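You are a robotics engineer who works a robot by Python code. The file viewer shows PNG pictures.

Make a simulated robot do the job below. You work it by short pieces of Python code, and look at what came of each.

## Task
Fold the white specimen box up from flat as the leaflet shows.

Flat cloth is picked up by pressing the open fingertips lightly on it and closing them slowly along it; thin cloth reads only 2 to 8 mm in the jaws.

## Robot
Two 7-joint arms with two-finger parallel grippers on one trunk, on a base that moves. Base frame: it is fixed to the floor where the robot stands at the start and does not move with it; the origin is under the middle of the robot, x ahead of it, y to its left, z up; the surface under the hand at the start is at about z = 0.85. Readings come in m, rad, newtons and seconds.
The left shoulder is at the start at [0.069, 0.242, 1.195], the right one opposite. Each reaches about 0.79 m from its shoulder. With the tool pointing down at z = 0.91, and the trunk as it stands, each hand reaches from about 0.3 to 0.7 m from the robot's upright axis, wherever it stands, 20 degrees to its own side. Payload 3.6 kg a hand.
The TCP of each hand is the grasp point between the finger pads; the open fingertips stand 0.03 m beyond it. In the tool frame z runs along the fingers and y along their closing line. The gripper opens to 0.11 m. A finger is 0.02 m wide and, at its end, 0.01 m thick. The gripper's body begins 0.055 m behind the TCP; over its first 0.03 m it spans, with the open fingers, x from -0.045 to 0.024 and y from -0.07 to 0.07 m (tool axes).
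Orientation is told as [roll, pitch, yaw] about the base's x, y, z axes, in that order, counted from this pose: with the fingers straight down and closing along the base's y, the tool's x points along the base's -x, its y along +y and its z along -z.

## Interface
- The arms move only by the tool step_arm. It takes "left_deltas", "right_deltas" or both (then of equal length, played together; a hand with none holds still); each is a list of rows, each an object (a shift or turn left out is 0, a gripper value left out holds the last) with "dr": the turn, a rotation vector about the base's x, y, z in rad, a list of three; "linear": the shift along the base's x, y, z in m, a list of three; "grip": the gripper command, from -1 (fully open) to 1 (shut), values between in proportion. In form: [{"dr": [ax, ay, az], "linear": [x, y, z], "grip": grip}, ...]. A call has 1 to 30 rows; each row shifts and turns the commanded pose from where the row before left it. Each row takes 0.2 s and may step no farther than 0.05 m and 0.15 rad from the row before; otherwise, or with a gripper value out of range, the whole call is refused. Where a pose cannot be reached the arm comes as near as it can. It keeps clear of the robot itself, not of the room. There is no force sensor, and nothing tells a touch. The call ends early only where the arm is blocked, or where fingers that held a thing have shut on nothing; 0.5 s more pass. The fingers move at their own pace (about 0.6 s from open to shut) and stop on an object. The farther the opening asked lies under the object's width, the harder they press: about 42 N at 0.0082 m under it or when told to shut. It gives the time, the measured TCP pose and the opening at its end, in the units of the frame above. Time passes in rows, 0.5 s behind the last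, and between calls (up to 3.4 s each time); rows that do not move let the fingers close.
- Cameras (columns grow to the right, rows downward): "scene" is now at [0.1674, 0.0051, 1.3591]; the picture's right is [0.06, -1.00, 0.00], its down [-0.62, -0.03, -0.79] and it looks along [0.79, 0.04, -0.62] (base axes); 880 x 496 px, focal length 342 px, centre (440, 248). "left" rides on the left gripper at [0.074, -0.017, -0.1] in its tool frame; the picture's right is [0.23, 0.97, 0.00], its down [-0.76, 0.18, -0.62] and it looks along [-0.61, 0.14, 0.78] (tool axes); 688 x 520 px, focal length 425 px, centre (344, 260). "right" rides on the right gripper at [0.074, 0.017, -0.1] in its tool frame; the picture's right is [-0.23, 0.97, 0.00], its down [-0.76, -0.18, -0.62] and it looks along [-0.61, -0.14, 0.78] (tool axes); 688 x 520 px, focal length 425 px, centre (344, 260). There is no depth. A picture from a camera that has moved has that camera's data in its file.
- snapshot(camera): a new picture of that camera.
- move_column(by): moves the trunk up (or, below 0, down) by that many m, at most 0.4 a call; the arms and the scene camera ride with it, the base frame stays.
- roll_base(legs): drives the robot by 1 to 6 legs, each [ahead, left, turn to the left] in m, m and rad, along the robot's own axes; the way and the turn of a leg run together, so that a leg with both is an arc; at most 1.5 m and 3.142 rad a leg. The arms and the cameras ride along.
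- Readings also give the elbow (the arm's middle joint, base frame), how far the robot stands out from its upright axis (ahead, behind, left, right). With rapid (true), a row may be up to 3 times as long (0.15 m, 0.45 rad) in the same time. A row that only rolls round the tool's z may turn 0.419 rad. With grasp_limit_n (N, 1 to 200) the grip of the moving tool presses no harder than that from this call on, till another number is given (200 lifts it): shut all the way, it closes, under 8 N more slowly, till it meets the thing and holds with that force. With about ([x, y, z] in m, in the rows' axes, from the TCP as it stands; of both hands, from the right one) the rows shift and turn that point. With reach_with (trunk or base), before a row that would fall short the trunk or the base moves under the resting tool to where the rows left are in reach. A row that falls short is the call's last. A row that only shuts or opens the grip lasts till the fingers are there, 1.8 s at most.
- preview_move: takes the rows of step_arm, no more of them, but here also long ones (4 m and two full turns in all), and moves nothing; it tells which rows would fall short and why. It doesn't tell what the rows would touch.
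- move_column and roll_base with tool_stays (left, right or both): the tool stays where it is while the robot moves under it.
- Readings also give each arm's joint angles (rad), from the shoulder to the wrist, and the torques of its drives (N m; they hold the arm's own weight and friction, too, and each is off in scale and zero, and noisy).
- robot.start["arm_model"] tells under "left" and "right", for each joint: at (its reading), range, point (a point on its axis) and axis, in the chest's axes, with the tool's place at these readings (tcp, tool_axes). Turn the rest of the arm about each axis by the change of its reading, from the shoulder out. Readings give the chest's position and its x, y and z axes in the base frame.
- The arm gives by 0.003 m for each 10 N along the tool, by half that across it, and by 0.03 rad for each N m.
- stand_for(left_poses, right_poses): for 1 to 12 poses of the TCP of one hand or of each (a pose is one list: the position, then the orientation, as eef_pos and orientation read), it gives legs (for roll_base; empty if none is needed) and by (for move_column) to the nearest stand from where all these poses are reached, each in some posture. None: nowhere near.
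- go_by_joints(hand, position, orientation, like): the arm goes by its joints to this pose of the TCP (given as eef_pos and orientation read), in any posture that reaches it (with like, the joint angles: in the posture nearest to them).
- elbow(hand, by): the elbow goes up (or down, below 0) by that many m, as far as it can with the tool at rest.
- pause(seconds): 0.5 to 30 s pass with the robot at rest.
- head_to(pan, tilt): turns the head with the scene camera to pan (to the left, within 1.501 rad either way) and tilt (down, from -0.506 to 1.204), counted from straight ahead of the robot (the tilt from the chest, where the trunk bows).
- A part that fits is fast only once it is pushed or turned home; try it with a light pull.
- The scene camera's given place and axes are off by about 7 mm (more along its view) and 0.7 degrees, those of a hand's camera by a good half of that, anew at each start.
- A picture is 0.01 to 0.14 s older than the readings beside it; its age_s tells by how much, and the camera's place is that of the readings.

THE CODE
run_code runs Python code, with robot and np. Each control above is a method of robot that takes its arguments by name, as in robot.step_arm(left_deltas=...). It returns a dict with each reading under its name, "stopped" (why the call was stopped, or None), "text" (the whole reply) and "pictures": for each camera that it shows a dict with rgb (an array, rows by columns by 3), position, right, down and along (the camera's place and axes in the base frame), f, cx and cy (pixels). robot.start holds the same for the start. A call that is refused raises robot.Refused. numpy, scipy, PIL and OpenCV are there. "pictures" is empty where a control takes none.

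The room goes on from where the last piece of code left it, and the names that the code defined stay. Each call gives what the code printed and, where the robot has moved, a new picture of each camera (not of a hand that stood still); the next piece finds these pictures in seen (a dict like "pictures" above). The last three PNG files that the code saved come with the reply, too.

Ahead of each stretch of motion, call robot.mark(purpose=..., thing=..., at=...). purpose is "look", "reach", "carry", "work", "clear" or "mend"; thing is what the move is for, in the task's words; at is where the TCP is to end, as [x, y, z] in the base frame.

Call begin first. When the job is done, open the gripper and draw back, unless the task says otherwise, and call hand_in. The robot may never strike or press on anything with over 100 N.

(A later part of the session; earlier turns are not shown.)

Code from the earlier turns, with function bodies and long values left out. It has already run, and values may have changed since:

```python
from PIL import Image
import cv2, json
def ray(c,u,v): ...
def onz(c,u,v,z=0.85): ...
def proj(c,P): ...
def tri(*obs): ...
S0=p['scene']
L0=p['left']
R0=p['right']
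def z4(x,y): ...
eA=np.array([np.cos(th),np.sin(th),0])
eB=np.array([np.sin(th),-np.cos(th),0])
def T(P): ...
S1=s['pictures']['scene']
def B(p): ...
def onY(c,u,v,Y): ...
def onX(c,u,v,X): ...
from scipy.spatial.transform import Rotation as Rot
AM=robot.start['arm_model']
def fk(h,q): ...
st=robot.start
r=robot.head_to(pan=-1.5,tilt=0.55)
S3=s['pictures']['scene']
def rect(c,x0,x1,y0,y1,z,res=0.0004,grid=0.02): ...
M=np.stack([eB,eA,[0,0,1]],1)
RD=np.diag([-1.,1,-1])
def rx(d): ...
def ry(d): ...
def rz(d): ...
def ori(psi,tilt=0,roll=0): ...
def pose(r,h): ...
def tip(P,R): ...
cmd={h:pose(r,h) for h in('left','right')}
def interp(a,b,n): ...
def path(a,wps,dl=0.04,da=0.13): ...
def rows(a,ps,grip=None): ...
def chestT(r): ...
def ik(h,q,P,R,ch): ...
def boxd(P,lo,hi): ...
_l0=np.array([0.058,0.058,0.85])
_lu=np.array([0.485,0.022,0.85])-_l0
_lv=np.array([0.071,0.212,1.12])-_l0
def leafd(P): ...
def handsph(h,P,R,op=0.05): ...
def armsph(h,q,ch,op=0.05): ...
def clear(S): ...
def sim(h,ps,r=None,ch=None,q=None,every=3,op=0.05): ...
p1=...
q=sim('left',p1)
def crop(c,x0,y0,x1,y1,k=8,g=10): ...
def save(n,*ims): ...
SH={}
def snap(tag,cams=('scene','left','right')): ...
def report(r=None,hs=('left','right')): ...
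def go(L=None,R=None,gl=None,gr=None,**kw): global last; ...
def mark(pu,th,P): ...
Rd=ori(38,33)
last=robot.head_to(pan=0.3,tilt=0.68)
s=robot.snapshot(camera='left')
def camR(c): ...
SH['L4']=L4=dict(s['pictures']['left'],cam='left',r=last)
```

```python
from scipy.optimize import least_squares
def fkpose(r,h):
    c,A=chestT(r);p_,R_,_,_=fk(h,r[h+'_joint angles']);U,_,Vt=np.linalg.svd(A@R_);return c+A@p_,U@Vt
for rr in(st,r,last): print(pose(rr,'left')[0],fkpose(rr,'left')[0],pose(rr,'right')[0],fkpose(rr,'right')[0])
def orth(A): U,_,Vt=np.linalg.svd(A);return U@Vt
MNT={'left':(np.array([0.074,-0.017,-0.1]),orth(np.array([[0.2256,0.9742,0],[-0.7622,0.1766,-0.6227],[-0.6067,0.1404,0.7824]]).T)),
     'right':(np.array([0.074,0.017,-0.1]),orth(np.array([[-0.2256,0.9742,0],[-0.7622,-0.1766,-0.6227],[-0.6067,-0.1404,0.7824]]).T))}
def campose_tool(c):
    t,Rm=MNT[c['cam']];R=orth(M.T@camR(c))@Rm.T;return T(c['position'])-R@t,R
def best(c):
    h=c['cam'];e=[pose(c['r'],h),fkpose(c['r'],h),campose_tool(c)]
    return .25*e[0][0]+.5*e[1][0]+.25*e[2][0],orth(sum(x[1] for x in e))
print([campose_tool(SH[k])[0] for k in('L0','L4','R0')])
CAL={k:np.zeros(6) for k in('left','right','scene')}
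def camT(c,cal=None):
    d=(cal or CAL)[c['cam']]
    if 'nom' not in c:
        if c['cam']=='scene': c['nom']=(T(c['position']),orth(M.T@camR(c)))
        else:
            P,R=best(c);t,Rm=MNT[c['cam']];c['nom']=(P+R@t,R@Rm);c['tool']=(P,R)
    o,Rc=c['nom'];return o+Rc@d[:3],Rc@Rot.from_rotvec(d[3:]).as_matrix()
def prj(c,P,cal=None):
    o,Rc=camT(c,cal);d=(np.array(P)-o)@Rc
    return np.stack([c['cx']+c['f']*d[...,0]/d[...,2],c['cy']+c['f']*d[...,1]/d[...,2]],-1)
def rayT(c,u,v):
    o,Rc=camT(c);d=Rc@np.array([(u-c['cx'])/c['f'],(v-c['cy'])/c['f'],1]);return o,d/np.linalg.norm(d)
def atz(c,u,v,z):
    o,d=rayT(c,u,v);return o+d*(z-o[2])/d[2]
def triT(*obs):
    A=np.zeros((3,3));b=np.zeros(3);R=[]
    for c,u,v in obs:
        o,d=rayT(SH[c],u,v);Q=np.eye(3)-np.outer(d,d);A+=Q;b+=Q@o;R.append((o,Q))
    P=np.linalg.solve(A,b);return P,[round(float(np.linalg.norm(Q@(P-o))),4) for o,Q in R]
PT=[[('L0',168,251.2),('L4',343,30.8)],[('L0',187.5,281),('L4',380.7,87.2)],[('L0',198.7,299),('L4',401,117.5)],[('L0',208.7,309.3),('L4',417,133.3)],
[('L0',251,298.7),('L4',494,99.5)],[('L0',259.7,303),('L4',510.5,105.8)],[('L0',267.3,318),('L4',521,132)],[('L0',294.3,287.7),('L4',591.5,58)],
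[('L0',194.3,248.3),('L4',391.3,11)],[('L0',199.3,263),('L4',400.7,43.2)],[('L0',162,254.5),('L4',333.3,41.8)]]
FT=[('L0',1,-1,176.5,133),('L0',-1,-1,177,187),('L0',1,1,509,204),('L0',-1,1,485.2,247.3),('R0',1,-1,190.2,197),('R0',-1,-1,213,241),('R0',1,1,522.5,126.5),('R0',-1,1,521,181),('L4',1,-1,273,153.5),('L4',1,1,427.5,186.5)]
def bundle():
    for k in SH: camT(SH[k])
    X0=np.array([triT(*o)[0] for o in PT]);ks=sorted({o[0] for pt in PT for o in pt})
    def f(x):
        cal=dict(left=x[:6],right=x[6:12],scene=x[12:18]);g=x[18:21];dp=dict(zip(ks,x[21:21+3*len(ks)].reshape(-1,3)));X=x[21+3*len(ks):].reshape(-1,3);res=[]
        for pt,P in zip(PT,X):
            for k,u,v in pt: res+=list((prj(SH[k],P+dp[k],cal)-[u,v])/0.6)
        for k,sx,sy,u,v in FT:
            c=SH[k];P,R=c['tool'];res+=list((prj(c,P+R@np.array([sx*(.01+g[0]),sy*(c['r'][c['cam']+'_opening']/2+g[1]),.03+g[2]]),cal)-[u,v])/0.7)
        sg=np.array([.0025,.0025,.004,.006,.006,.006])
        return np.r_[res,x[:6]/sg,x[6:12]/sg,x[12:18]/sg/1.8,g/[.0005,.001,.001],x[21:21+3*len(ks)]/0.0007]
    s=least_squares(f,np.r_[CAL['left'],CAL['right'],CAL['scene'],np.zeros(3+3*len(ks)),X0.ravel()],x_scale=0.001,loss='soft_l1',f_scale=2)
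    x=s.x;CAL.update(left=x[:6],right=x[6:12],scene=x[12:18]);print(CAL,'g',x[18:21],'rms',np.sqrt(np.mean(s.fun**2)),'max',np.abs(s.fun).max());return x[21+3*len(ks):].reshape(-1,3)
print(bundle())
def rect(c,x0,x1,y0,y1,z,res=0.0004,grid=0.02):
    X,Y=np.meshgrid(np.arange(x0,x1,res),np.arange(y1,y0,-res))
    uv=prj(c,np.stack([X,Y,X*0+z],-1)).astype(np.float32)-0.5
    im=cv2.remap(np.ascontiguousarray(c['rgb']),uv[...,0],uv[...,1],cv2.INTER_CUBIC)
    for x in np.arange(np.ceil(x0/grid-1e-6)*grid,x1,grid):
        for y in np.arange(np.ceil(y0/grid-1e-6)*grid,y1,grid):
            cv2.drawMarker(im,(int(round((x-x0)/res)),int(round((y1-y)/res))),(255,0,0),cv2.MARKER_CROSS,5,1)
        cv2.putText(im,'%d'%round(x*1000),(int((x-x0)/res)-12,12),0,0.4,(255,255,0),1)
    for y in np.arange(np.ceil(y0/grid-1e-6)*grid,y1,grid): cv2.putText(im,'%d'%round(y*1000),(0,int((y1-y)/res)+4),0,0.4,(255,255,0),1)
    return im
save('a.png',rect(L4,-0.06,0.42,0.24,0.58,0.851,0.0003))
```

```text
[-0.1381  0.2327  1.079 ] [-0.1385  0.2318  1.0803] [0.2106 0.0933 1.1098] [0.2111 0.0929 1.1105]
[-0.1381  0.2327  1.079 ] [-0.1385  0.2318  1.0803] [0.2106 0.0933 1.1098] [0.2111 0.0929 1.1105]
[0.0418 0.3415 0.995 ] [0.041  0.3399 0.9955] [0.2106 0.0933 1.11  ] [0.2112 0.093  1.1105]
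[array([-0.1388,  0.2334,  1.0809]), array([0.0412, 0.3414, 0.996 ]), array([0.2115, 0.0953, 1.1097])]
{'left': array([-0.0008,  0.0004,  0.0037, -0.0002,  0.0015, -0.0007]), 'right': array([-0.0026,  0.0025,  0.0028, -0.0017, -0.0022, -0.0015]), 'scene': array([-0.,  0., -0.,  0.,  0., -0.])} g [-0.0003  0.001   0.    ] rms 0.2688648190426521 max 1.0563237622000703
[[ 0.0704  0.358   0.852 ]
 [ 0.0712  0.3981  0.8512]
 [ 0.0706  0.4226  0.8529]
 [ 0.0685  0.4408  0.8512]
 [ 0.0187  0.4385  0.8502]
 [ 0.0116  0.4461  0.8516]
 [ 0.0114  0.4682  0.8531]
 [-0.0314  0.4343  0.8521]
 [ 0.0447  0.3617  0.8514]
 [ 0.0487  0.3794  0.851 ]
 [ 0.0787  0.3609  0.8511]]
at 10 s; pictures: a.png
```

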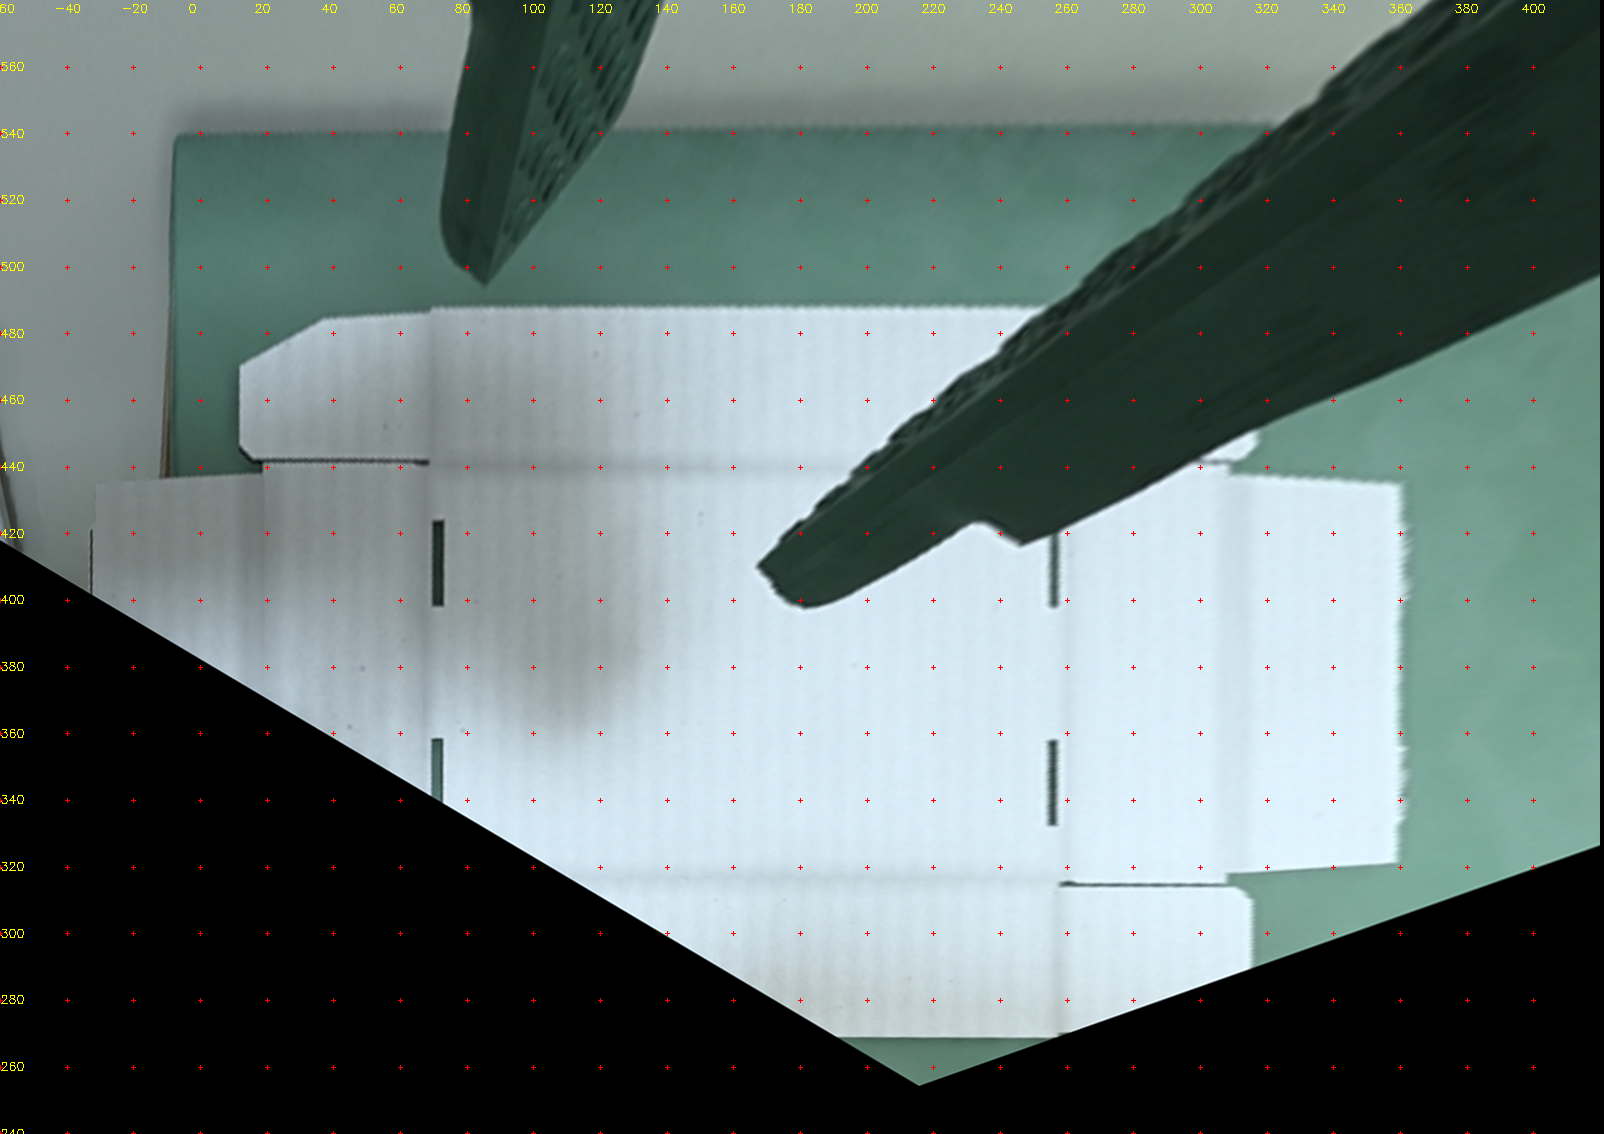

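```python
_l0=_l0+[-0.007,-0.005,0]
def clear(S):
    P=S[:,:3];r_=S[:,3]
    return dict(leaf=(leafd(P)-r_).min(),table=(boxd(P,[-0.008,-0.006,0],[0.866,0.55,0.85])-r_).min(),wall=min((0.528-P[:,1]-r_).min(),(boxd(P,[-.33,.48,1],[-.18,.56,1.04])-r_).min(),(1.41-P[:,0]-r_).min()),shelf=(boxd(P,[0.0,.325,1.335],[1.2,.56,1.7])-r_).min())
def meas(h,r=None):
    r=r or last
    c=dict(robot.snapshot(camera=h)['pictures'][h],cam=h,r=r);return best(c)
def sync(h): cmd[h]=meas(h)
def force(h,r0,r1):
    c,A=chestT(r1);p_,R_,pts,axs=fk(h,r1[h+'_joint angles']);t=p_+0.03*R_[:,2]
    J=np.cross(axs,t-pts);d=np.array(r1[h+'_joint torques'])-r0[h+'_joint torques'];w=np.array([1,1,1,1,5,5,5.])
    return -A@np.linalg.lstsq(J*w[:,None],d*w,rcond=None)[0]
def dev(h):
    P,R=meas(h);print('  ',h,'best tip',P+0.03*R[:,2],'dev',np.round(1000*(P-cmd[h][0]),1))
sync('left')
go(L=path(cmd['left'],[tip([0.15,0.382,0.88],Rd),tip([0.162,0.385,0.861],Rd)+(0.012,)]));dev('left');ra=last
snap(5,('scene','left'))
```

```text
t 11.7 stopped None chest [-0.144  -0.197   1.1973]
left tip [0.162  0.3851 0.8609] dev mm [0.1 0.3 0. ] rot [-0.004  0.005 -0.004] op 0.0501
   q [1.337, 0.007, -1.3, 0.737, 1.229, -1.079, 0.646] tq [23.15, -0.95, 5.79, 4.48, -0.1, 0.55, -0.03] elb [-0.19  0.18  1.09] {'leaf': 0.058, 'table': 0.06, 'wall': 0.101, 'shelf': 0.221}
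   left best tip [0.1622 0.3838 0.8611] dev [ 0.3 -1.1  0.2]
at 12 s; pictures: scene, left
```

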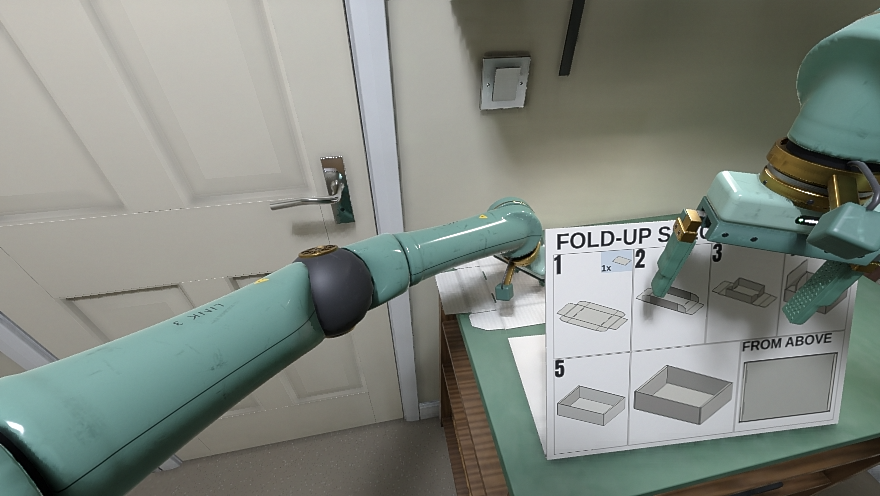

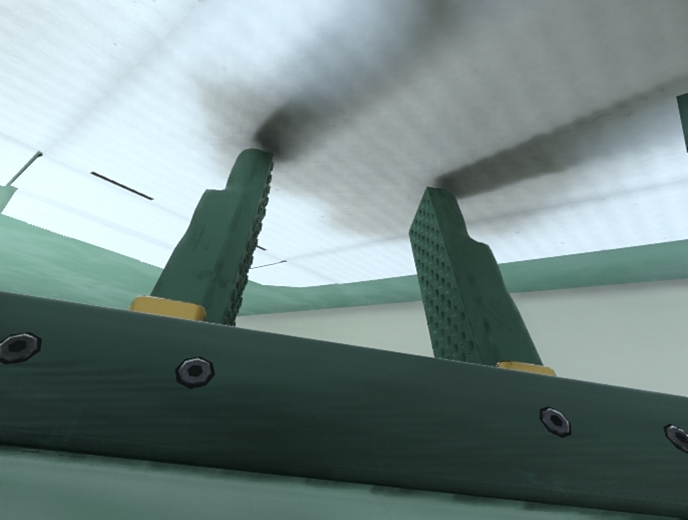

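```python
print(triT(('L4',104,127),('L5',92.5,172.5)),triT(('L4',136.3,149.3),('L5',152,198.5)),triT(('L4',76.5,110.5),('L5',41,152.5)))
go(L=[tip([0.162,0.385,0.855],Rd)]);dev('left');print(force('left',ra,last));rb=last
snap(6,('left',))
```

```text
(array([0.2526, 0.3313, 0.853 ]), [0.0006, 0.0006]) (array([0.2544, 0.3568, 0.852 ]), [0.0006, 0.0006]) (array([0.2541, 0.3135, 0.8535]), [0.0004, 0.0004])
t 12.2 stopped None chest [-0.1445 -0.1976  1.1967]
left tip [0.16   0.3859 0.8572] dev mm [-2.   1.   2.2] rot [-0.001 -0.001 -0.002] op 0.0501
   q [1.332, 0.005, -1.302, 0.726, 1.222, -1.063, 0.637] tq [18.72, -1.36, 4.21, 3.49, 0.05, 0.17, 0.01] elb [-0.19  0.18  1.09] {'leaf': 0.061, 'table': 0.055, 'wall': 0.1, 'shelf': 0.225}
   left best tip [0.1605 0.385  0.8575] dev [-1.6  0.1  2.5]
[-1.87   -0.876   7.7829]
at 12 s; pictures: scene
```

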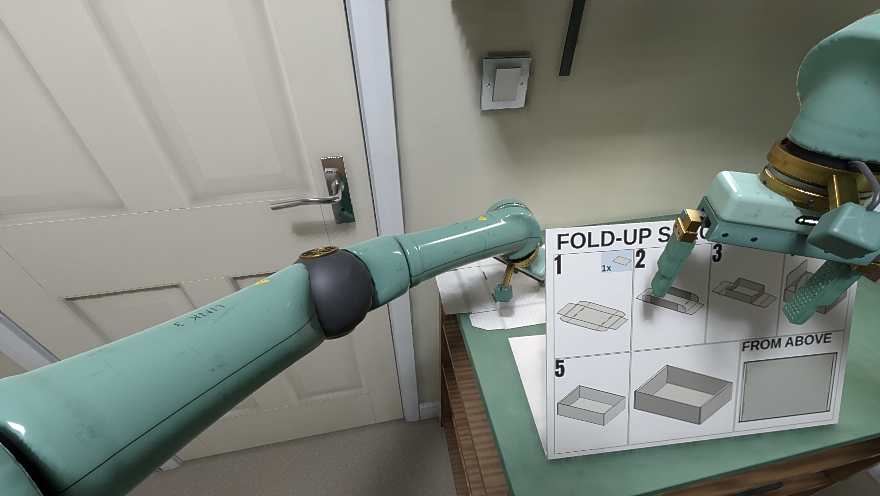

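```python
w=tip([0.031,0.386,0.8553],Rd)
mark('work','white specimen box: slide it over the table edge',w[0])
go(L=path(cmd['left'],[w],dl=0.014));dev('left')
snap(7,('scene','left'))
save('a.png',rect(SH['S7'],-0.2,0.2,0.22,0.56,0.852,0.0005),rect(SH['L7'],-0.1,0.26,0.22,0.56,0.852,0.0005))
```

```text
t 14.7 stopped None chest [-0.1438 -0.1975  1.1973]
left tip [0.0321 0.3839 0.8577] dev mm [ 0.9 -2.1  2.3] rot [ 0.003 -0.005 -0.003] op 0.05
   q [1.229, 0.499, -1.309, 1.4, 1.197, -1.169, 0.843] tq [15.38, 2.84, 4.98, 1.7, 0.3, -0.74, -0.1] elb [-0.34  0.22  1.07] {'leaf': 0.111, 'table': 0.067, 'wall': 0.101, 'shelf': 0.232}
   left best tip [0.0329 0.3839 0.8584] dev [ 1.7 -2.1  2.9]
at 15 s; pictures: scene, left, a.png
```

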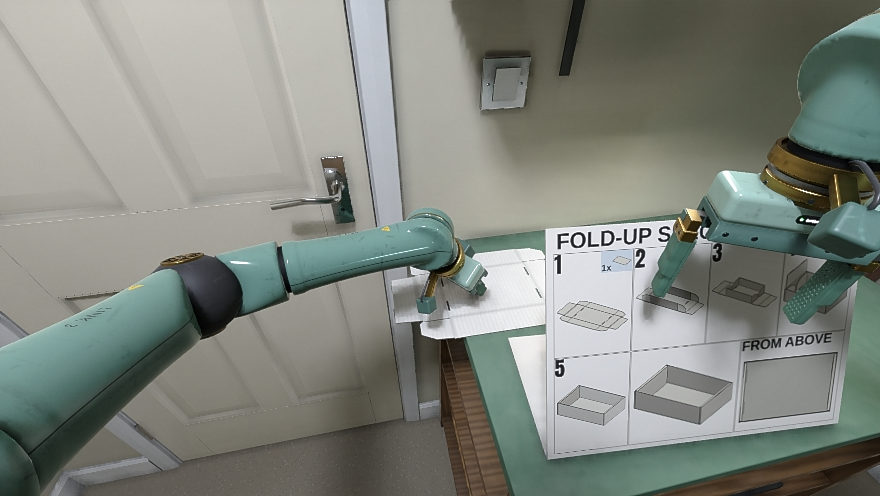

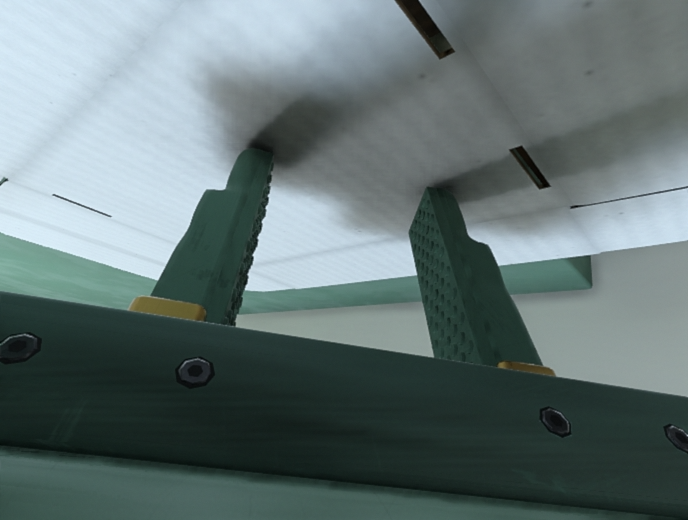

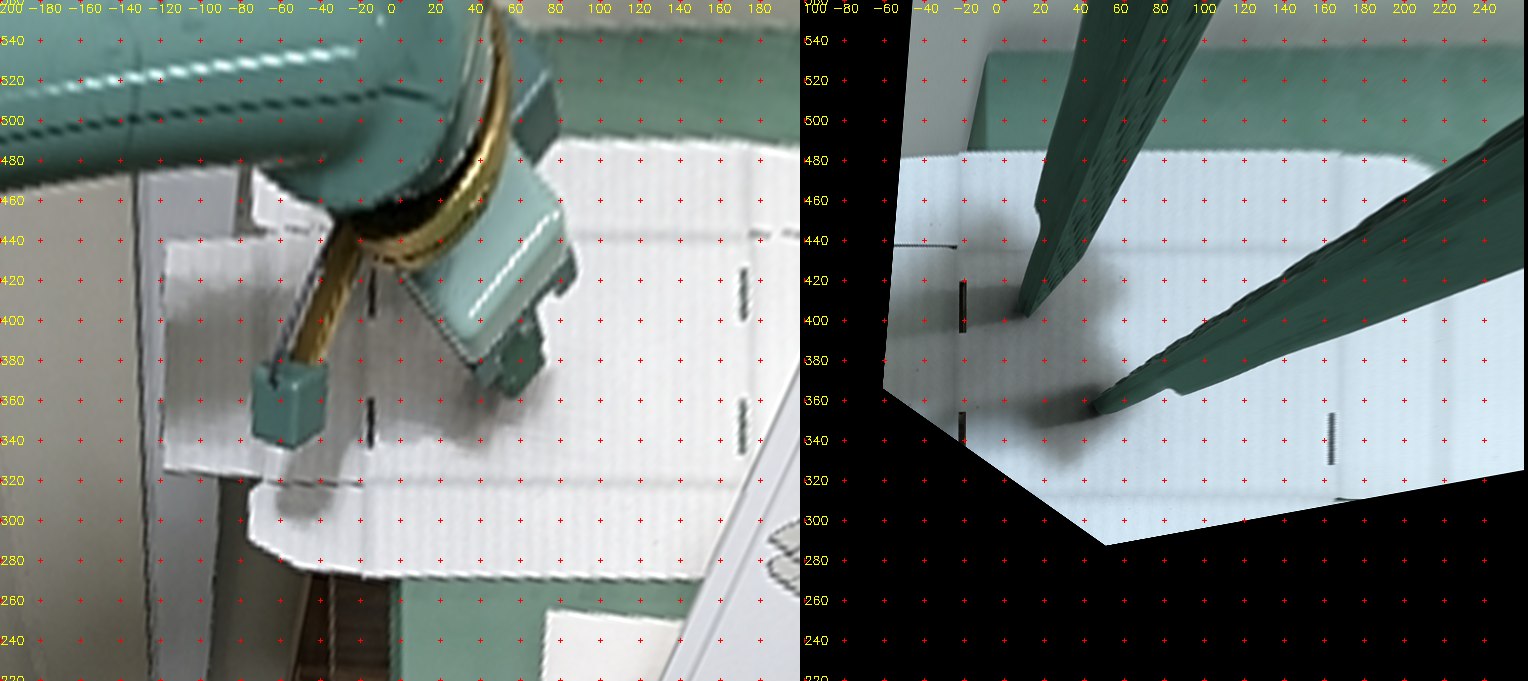

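```python
w=tip([0.048,0.385,0.8548],Rd)
mark('mend','white specimen box: slide it the rest of the way over the edge',w[0])
go(L=path(cmd['left'],[tip([0.033,0.386,0.864],Rd),tip([0.09,0.384,0.864],Rd),tip([0.092,0.384,0.8548],Rd)+(0.005,),tip([0.092,0.384,0.8548],Rd),w+(0.008,)]));dev('left')
snap(8,('scene','left'))
save('a.png',rect(SH['S8'],-0.2,0.2,0.22,0.56,0.852,0.0005),rect(SH['L8'],-0.1,0.26,0.22,0.56,0.852,0.0005))
```

```text
t 17.4 stopped None chest [-0.1437 -0.1974  1.1973]
left tip [0.0492 0.3851 0.8577] dev mm [1.  0.1 2.7] rot [ 0.004 -0.007 -0.005] op 0.05
   q [1.23, 0.443, -1.293, 1.34, 1.19, -1.176, 0.833] tq [15.14, 1.75, 5.38, 1.73, 0.13, -0.86, -0.1] elb [-0.32  0.22  1.07] {'leaf': 0.101, 'table': 0.067, 'wall': 0.1, 'shelf': 0.229}
   left best tip [0.0496 0.3848 0.8584] dev [ 1.4 -0.3  3.4]
at 17 s; pictures: scene, left, a.png
```

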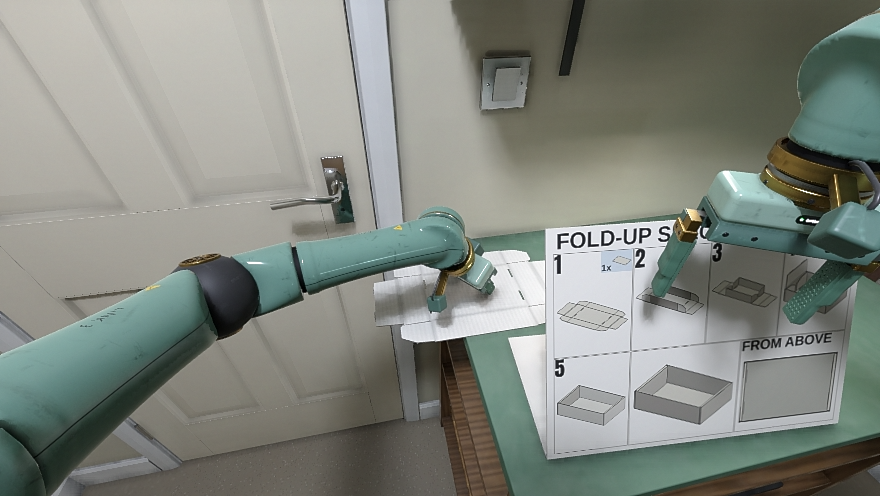

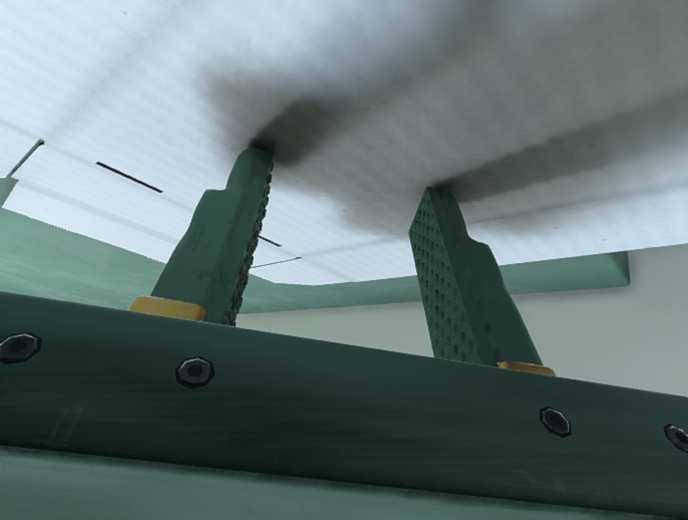

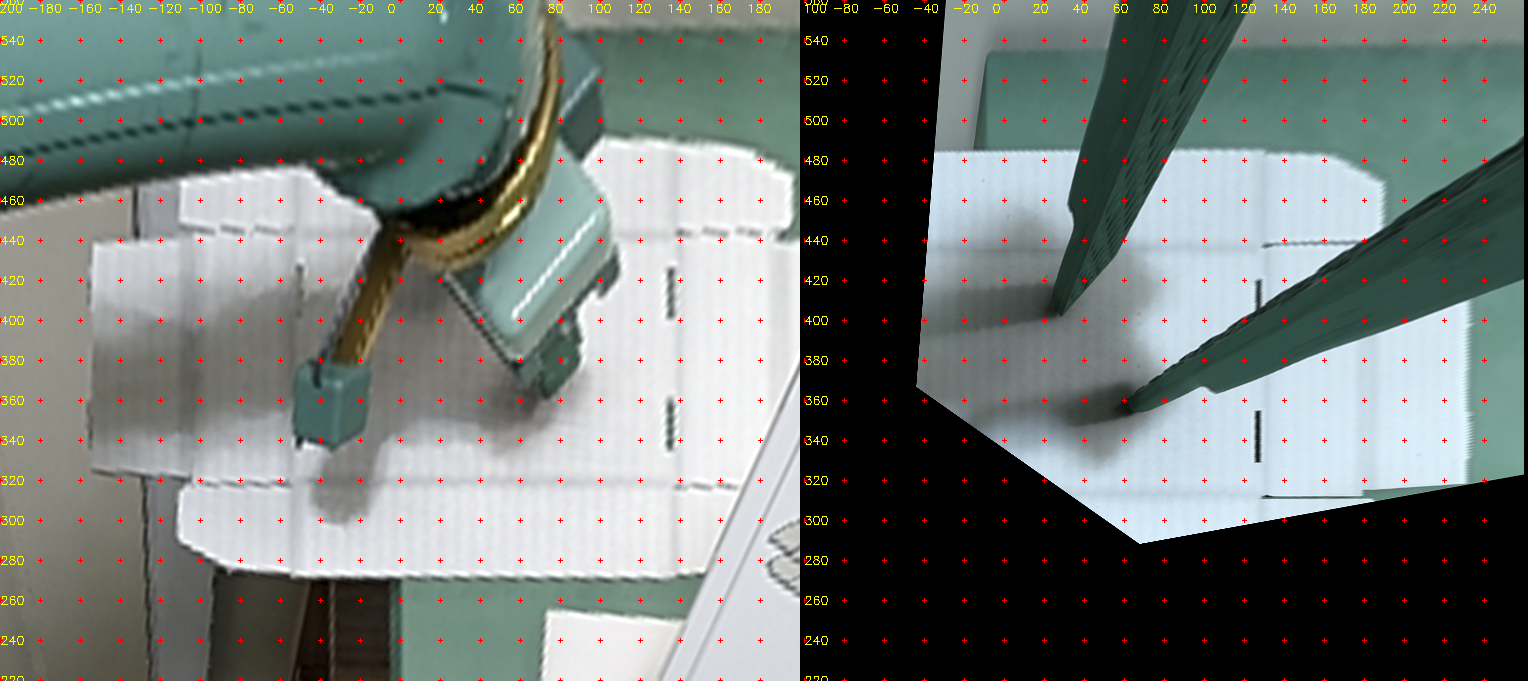

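```python
from scipy.interpolate import CubicSpline,PchipInterpolator
def tipof(a): return a[0]+0.03*a[1][:,2]
def smooth(a,wps,dl=0.04,da=0.13):
    # flowing path of the fingertip through waypoints
    W=[a]+list(wps);s=[0]
    for x,y in zip(W,W[1:]): s.append(s[-1]+max(np.linalg.norm(tipof(y)-tipof(x))/(y[2] if len(y)>2 else dl),Rot.from_matrix(y[1]@x[1].T).magnitude()/da,0.3))
    f=PchipInterpolator(s,[tipof(w) for w in W]);n=int(np.ceil(s[-1]))
    from scipy.spatial.transform import Slerp
    sl=Slerp(s,Rot.from_matrix([w[1] for w in W]))
    while True:
        out=[tip(f(t),sl(t).as_matrix()) for t in np.linspace(0,s[-1],n+1)[1:]]
        if max(np.linalg.norm(y[0]-x[0]) for x,y in zip([a]+out,out))<0.049: return out
        n+=1
def fingers(P,R,op):
    return np.array([np.r_[P+R@np.array([x,sy*(op/2+y),z]),0] for x in(-.01,.01) for sy in(-1,1) for z,t in((.03,.01),(.015,.012),(0,.018),(-.02,.02),(-.04,.02),(-.055,.02)) for y in(0,t)])
Rg=ori(72,90,90)
p2=smooth(cmd['left'],[tip([0.047,0.384,0.872],Rd),tip([-0.03,0.31,0.915],ori(48,48,25)),tip([-0.066,0.243,0.885],ori(64,74,68)),tip([-0.066,0.24,0.853],Rg)])
q=sim('left',p2)
print([round(float((boxd((S:=np.vstack([handsph('left',*b[:2]),fingers(*b[:2],0.045)]))[:,:3],[-0.165,0.266,0.85],[0.24,0.49,0.852])-S[:,3]).min()),3) for b in p2])
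mark('reach','white specimen box',tip([-0.035,0.3355,0.853],Rg)[0])
go(L=p2,gl={2:0.036});dev('left')
snap(9,('scene','left'))
save('a.png',rect(SH['S9'],-0.2,0.26,0.2,0.56,0.852,0.0004))
```

```text
0 [ 1.25  0.5  -1.3   1.47  1.16 -1.24  0.9 ] err 0.0000 elb [-0.34  0.22  1.07] {'leaf': 0.091, 'table': 0.087, 'wall': 0.111, 'shelf': 0.211}
3 [ 1.14  0.79 -1.37  2.1   0.75 -1.41  1.13] err 0.0000 elb [-0.43  0.21  1.07] {'leaf': 0.099, 'table': 0.1, 'wall': 0.183, 'shelf': 0.272}
6 [ 1.02  0.75 -1.52  2.24  0.41 -1.74  1.2 ] err 0.0000 elb [-0.43  0.19  1.04] {'leaf': 0.102, 'table': 0.081, 'wall': 0.24, 'shelf': 0.336}
9 [ 0.93  0.68 -1.7   2.17  0.07 -1.94  1.17] err 0.0000 elb [-0.41  0.18  1.01] {'leaf': 0.115, 'table': 0.047, 'wall': 0.255, 'shelf': 0.387}
12 [ 0.85  0.54 -1.78  1.92 -0.09 -2.15  1.12] err 0.0000 elb [-0.38  0.16  0.98] {'leaf': 0.119, 'table': 0.04, 'wall': 0.269, 'shelf': 0.437}
13 [ 0.83  0.49 -1.8   1.82 -0.13 -2.2   1.11] err 0.0000 elb [-0.37  0.15  0.97] {'leaf': 0.114, 'table': 0.042, 'wall': 0.276, 'shelf': 0.457}
[0.024, 0.038, 0.046, 0.045, 0.04, 0.035, 0.033, 0.033, 0.033, 0.031, 0.028, 0.027, 0.027, 0.03]
t 20.6 stopped None chest [-0.1439 -0.1971  1.1978]
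left tip [-0.0661  0.2383  0.8518] dev mm [ 0.  -1.7 -1.1] rot [-0.     0.004  0.004] op 0.0357
   q [0.817, 0.489, -1.798, 1.817, -0.129, -2.208, 1.105] tq [11.83, 0.47, 5.79, 6.12, -0.64, -0.81, -0.03] elb [-0.37  0.15  0.97] {'leaf': 0.113, 'table': 0.042, 'wall': 0.278, 'shelf': 0.459}
   left best tip [-0.0664  0.2384  0.8525] dev [-0.3 -1.6 -0.5]
at 21 s; pictures: scene, left, a.png
```

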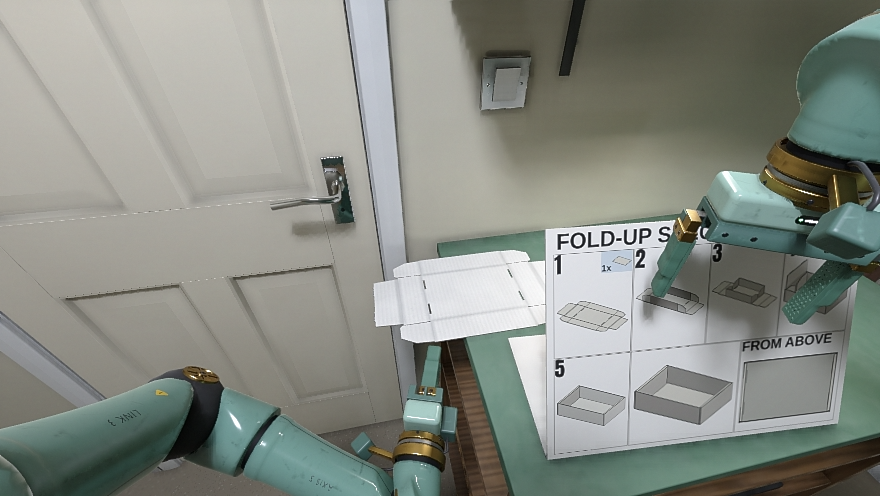

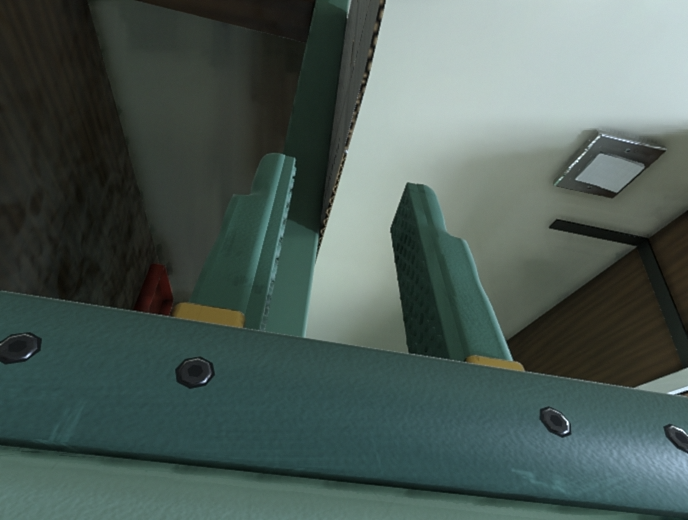

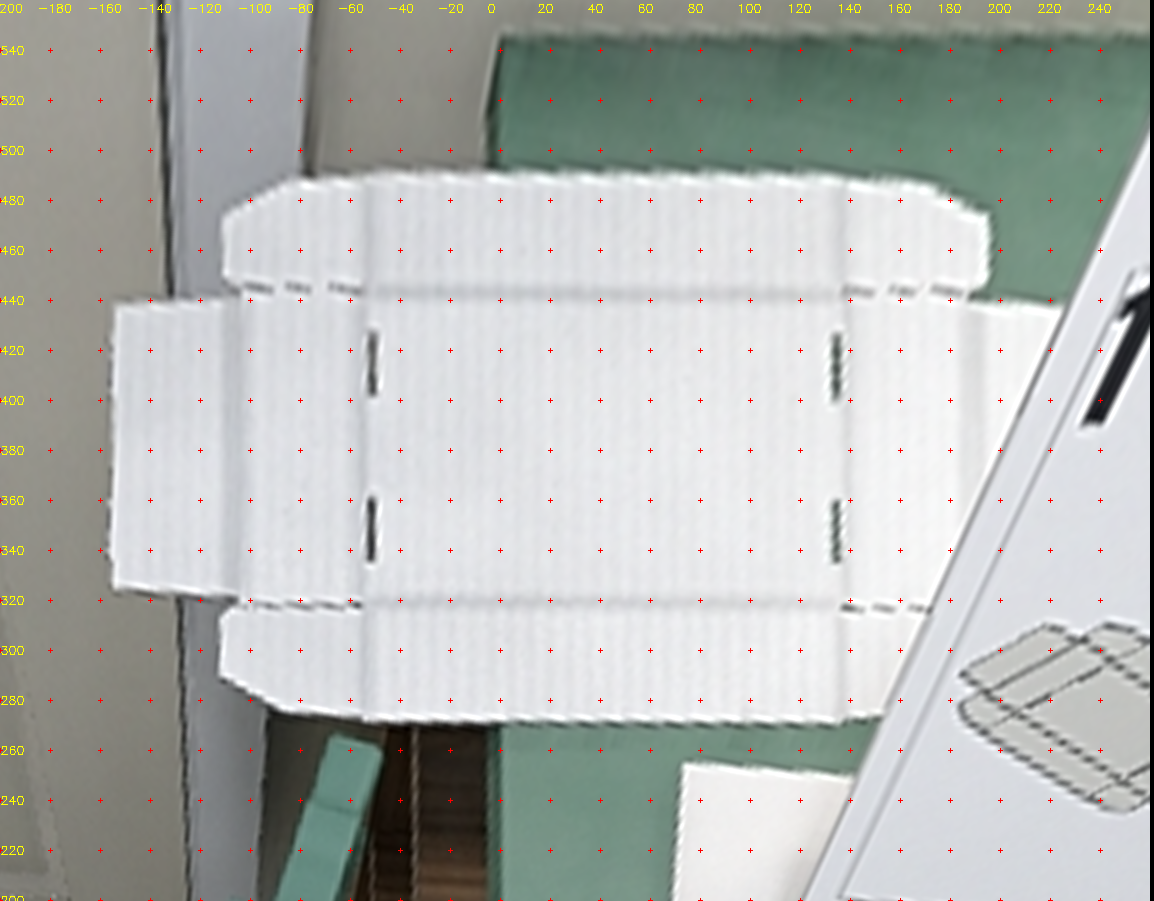

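```python
def atplane(c,u,v,p0,n):
    o,d=rayT(c,u,v);n=np.array(n,float);return o+d*((np.array(p0)-o)@n)/(d@n)
print([atplane(SH['L9'],u,v,[0,0.266,0],[0,1,0]) for u,v in((381,10),(349,140),(326,220))])
go(L=path(cmd['left'],[tip([-0.041,0.317,0.8525],Rg)+(0.026,),tip([-0.035,0.336,0.8525],Rg)+(0.01,)]));dev('left')
snap(10,('scene','left'))
save('a.png',crop(SH['S10'],360,270,520,430,6))
```

```text
[array([-0.1147,  0.266 ,  0.8503]), array([-0.067 ,  0.266 ,  0.8518]), array([-0.0178,  0.266 ,  0.8519])]
t 22.1 stopped None chest [-0.1437 -0.1965  1.1984]
left tip [-0.0353  0.3359  0.8512] dev mm [-0.2 -0.2 -1.3] rot [0.001 0.004 0.004] op 0.0357
   q [1.018, 0.456, -1.836, 1.58, -0.089, -1.918, 1.103] tq [14.65, 0.63, 6.79, 4.41, -0.53, -0.85, -0.08] elb [-0.34  0.18  1.  ] {'leaf': 0.099, 'table': 0.011, 'wall': 0.239, 'shelf': 0.427}
   left best tip [-0.0354  0.336   0.8516] dev [-0.3 -0.  -0.9]
at 22 s; pictures: scene, left, a.png
```

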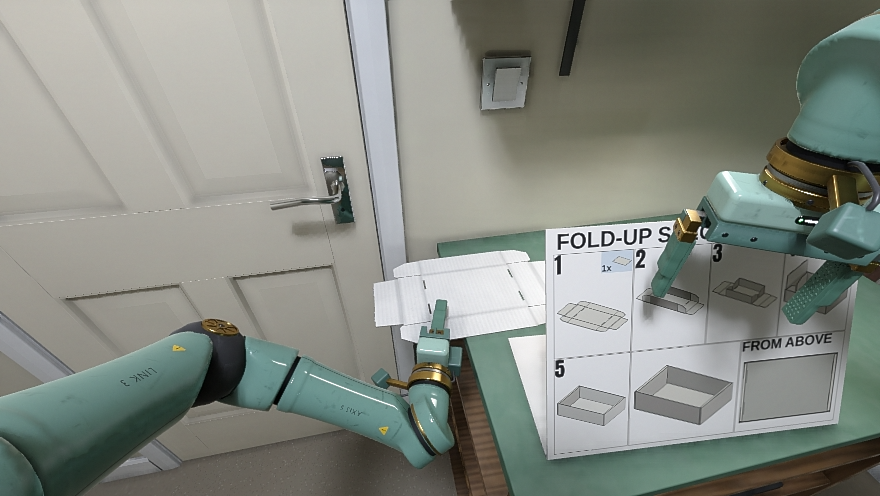

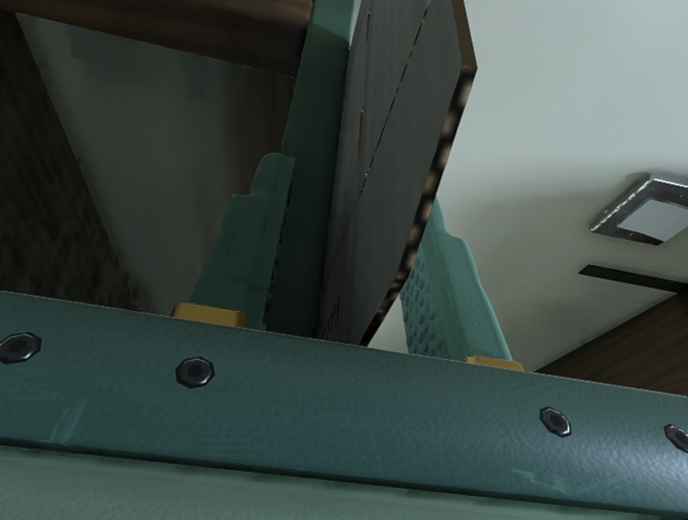

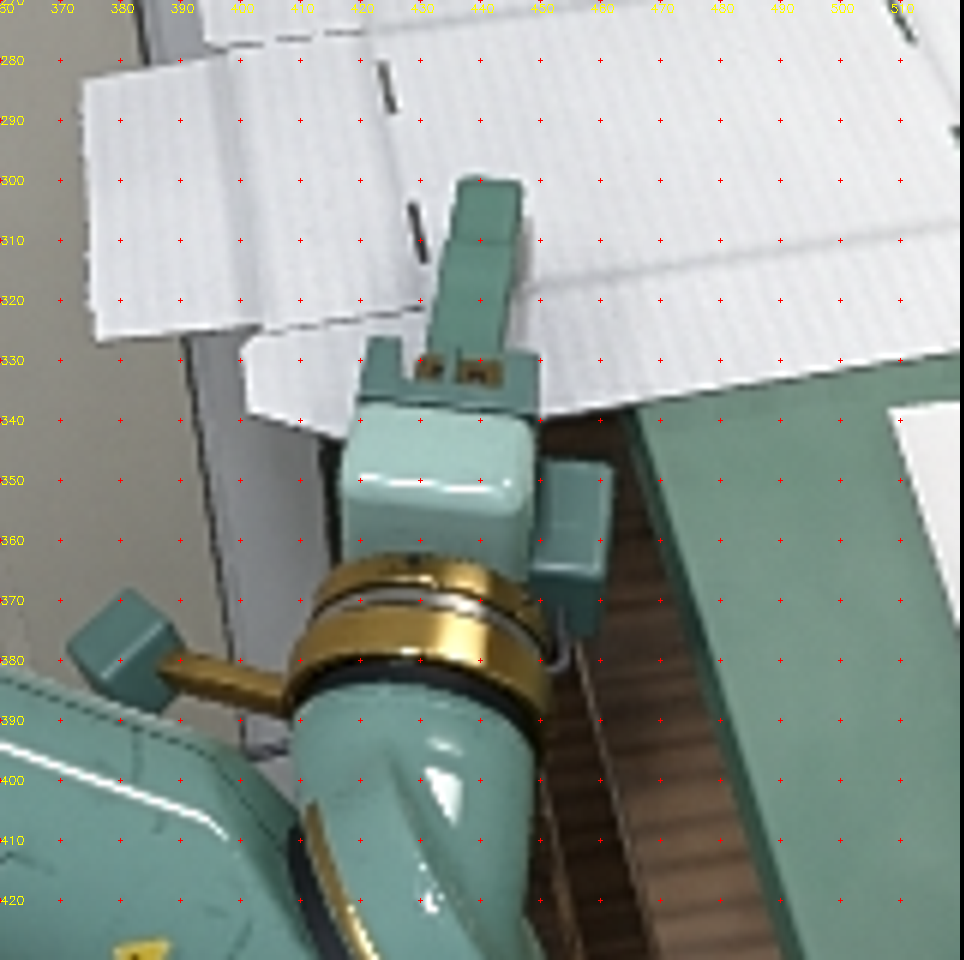

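```python
go(L=[cmd['left']],gl={0:0},grasp_limit_n=28)
Pm,Rm=meas('left');G_L=(Rg.T@(np.array([0.035,0.376,0.8515])-Pm),Rg.T)   # box frame in the left tool frame
mark('carry','white specimen box',tip([-0.06,0.33,1.16],Rg)[0])
go(L=path(cmd['left'],[tip([-0.042,0.34,0.90],Rg)],dl=0.016))
snap(11,('scene','left'))
save('a.png',crop(SH['S11'],350,210,560,400,6))
```

```text
t 23.7 stopped None chest [-0.1437 -0.1969  1.1984]
left tip [-0.0366  0.3365  0.8514] dev mm [-1.6  0.5 -1. ] rot [-0.001  0.002  0.003] op 0.0016
   q [1.018, 0.459, -1.836, 1.583, -0.091, -1.913, 1.101] tq [14.08, 1.36, 6.56, 3.85, -0.31, -0.7, -0.07] elb [-0.34  0.18  1.  ] {'leaf': 0.1, 'table': 0.011, 'wall': 0.239, 'shelf': 0.427}
t 25.0 stopped None chest [-0.1438 -0.1967  1.1983]
left tip [-0.0434  0.3397  0.8964] dev mm [-1.3 -0.3 -3.5] rot [-0.004  0.004  0.003] op 0.0016
   q [1.086, 0.539, -1.81, 1.756, -0.03, -1.951, 1.026] tq [15.05, 0.02, 8.13, 3.83, -0.62, -1.06, 0.0] elb [-0.36  0.2   1.03] {'leaf': 0.102, 'table': 0.018, 'wall': 0.225, 'shelf': 0.382}
at 25 s; pictures: scene, left, a.png
```

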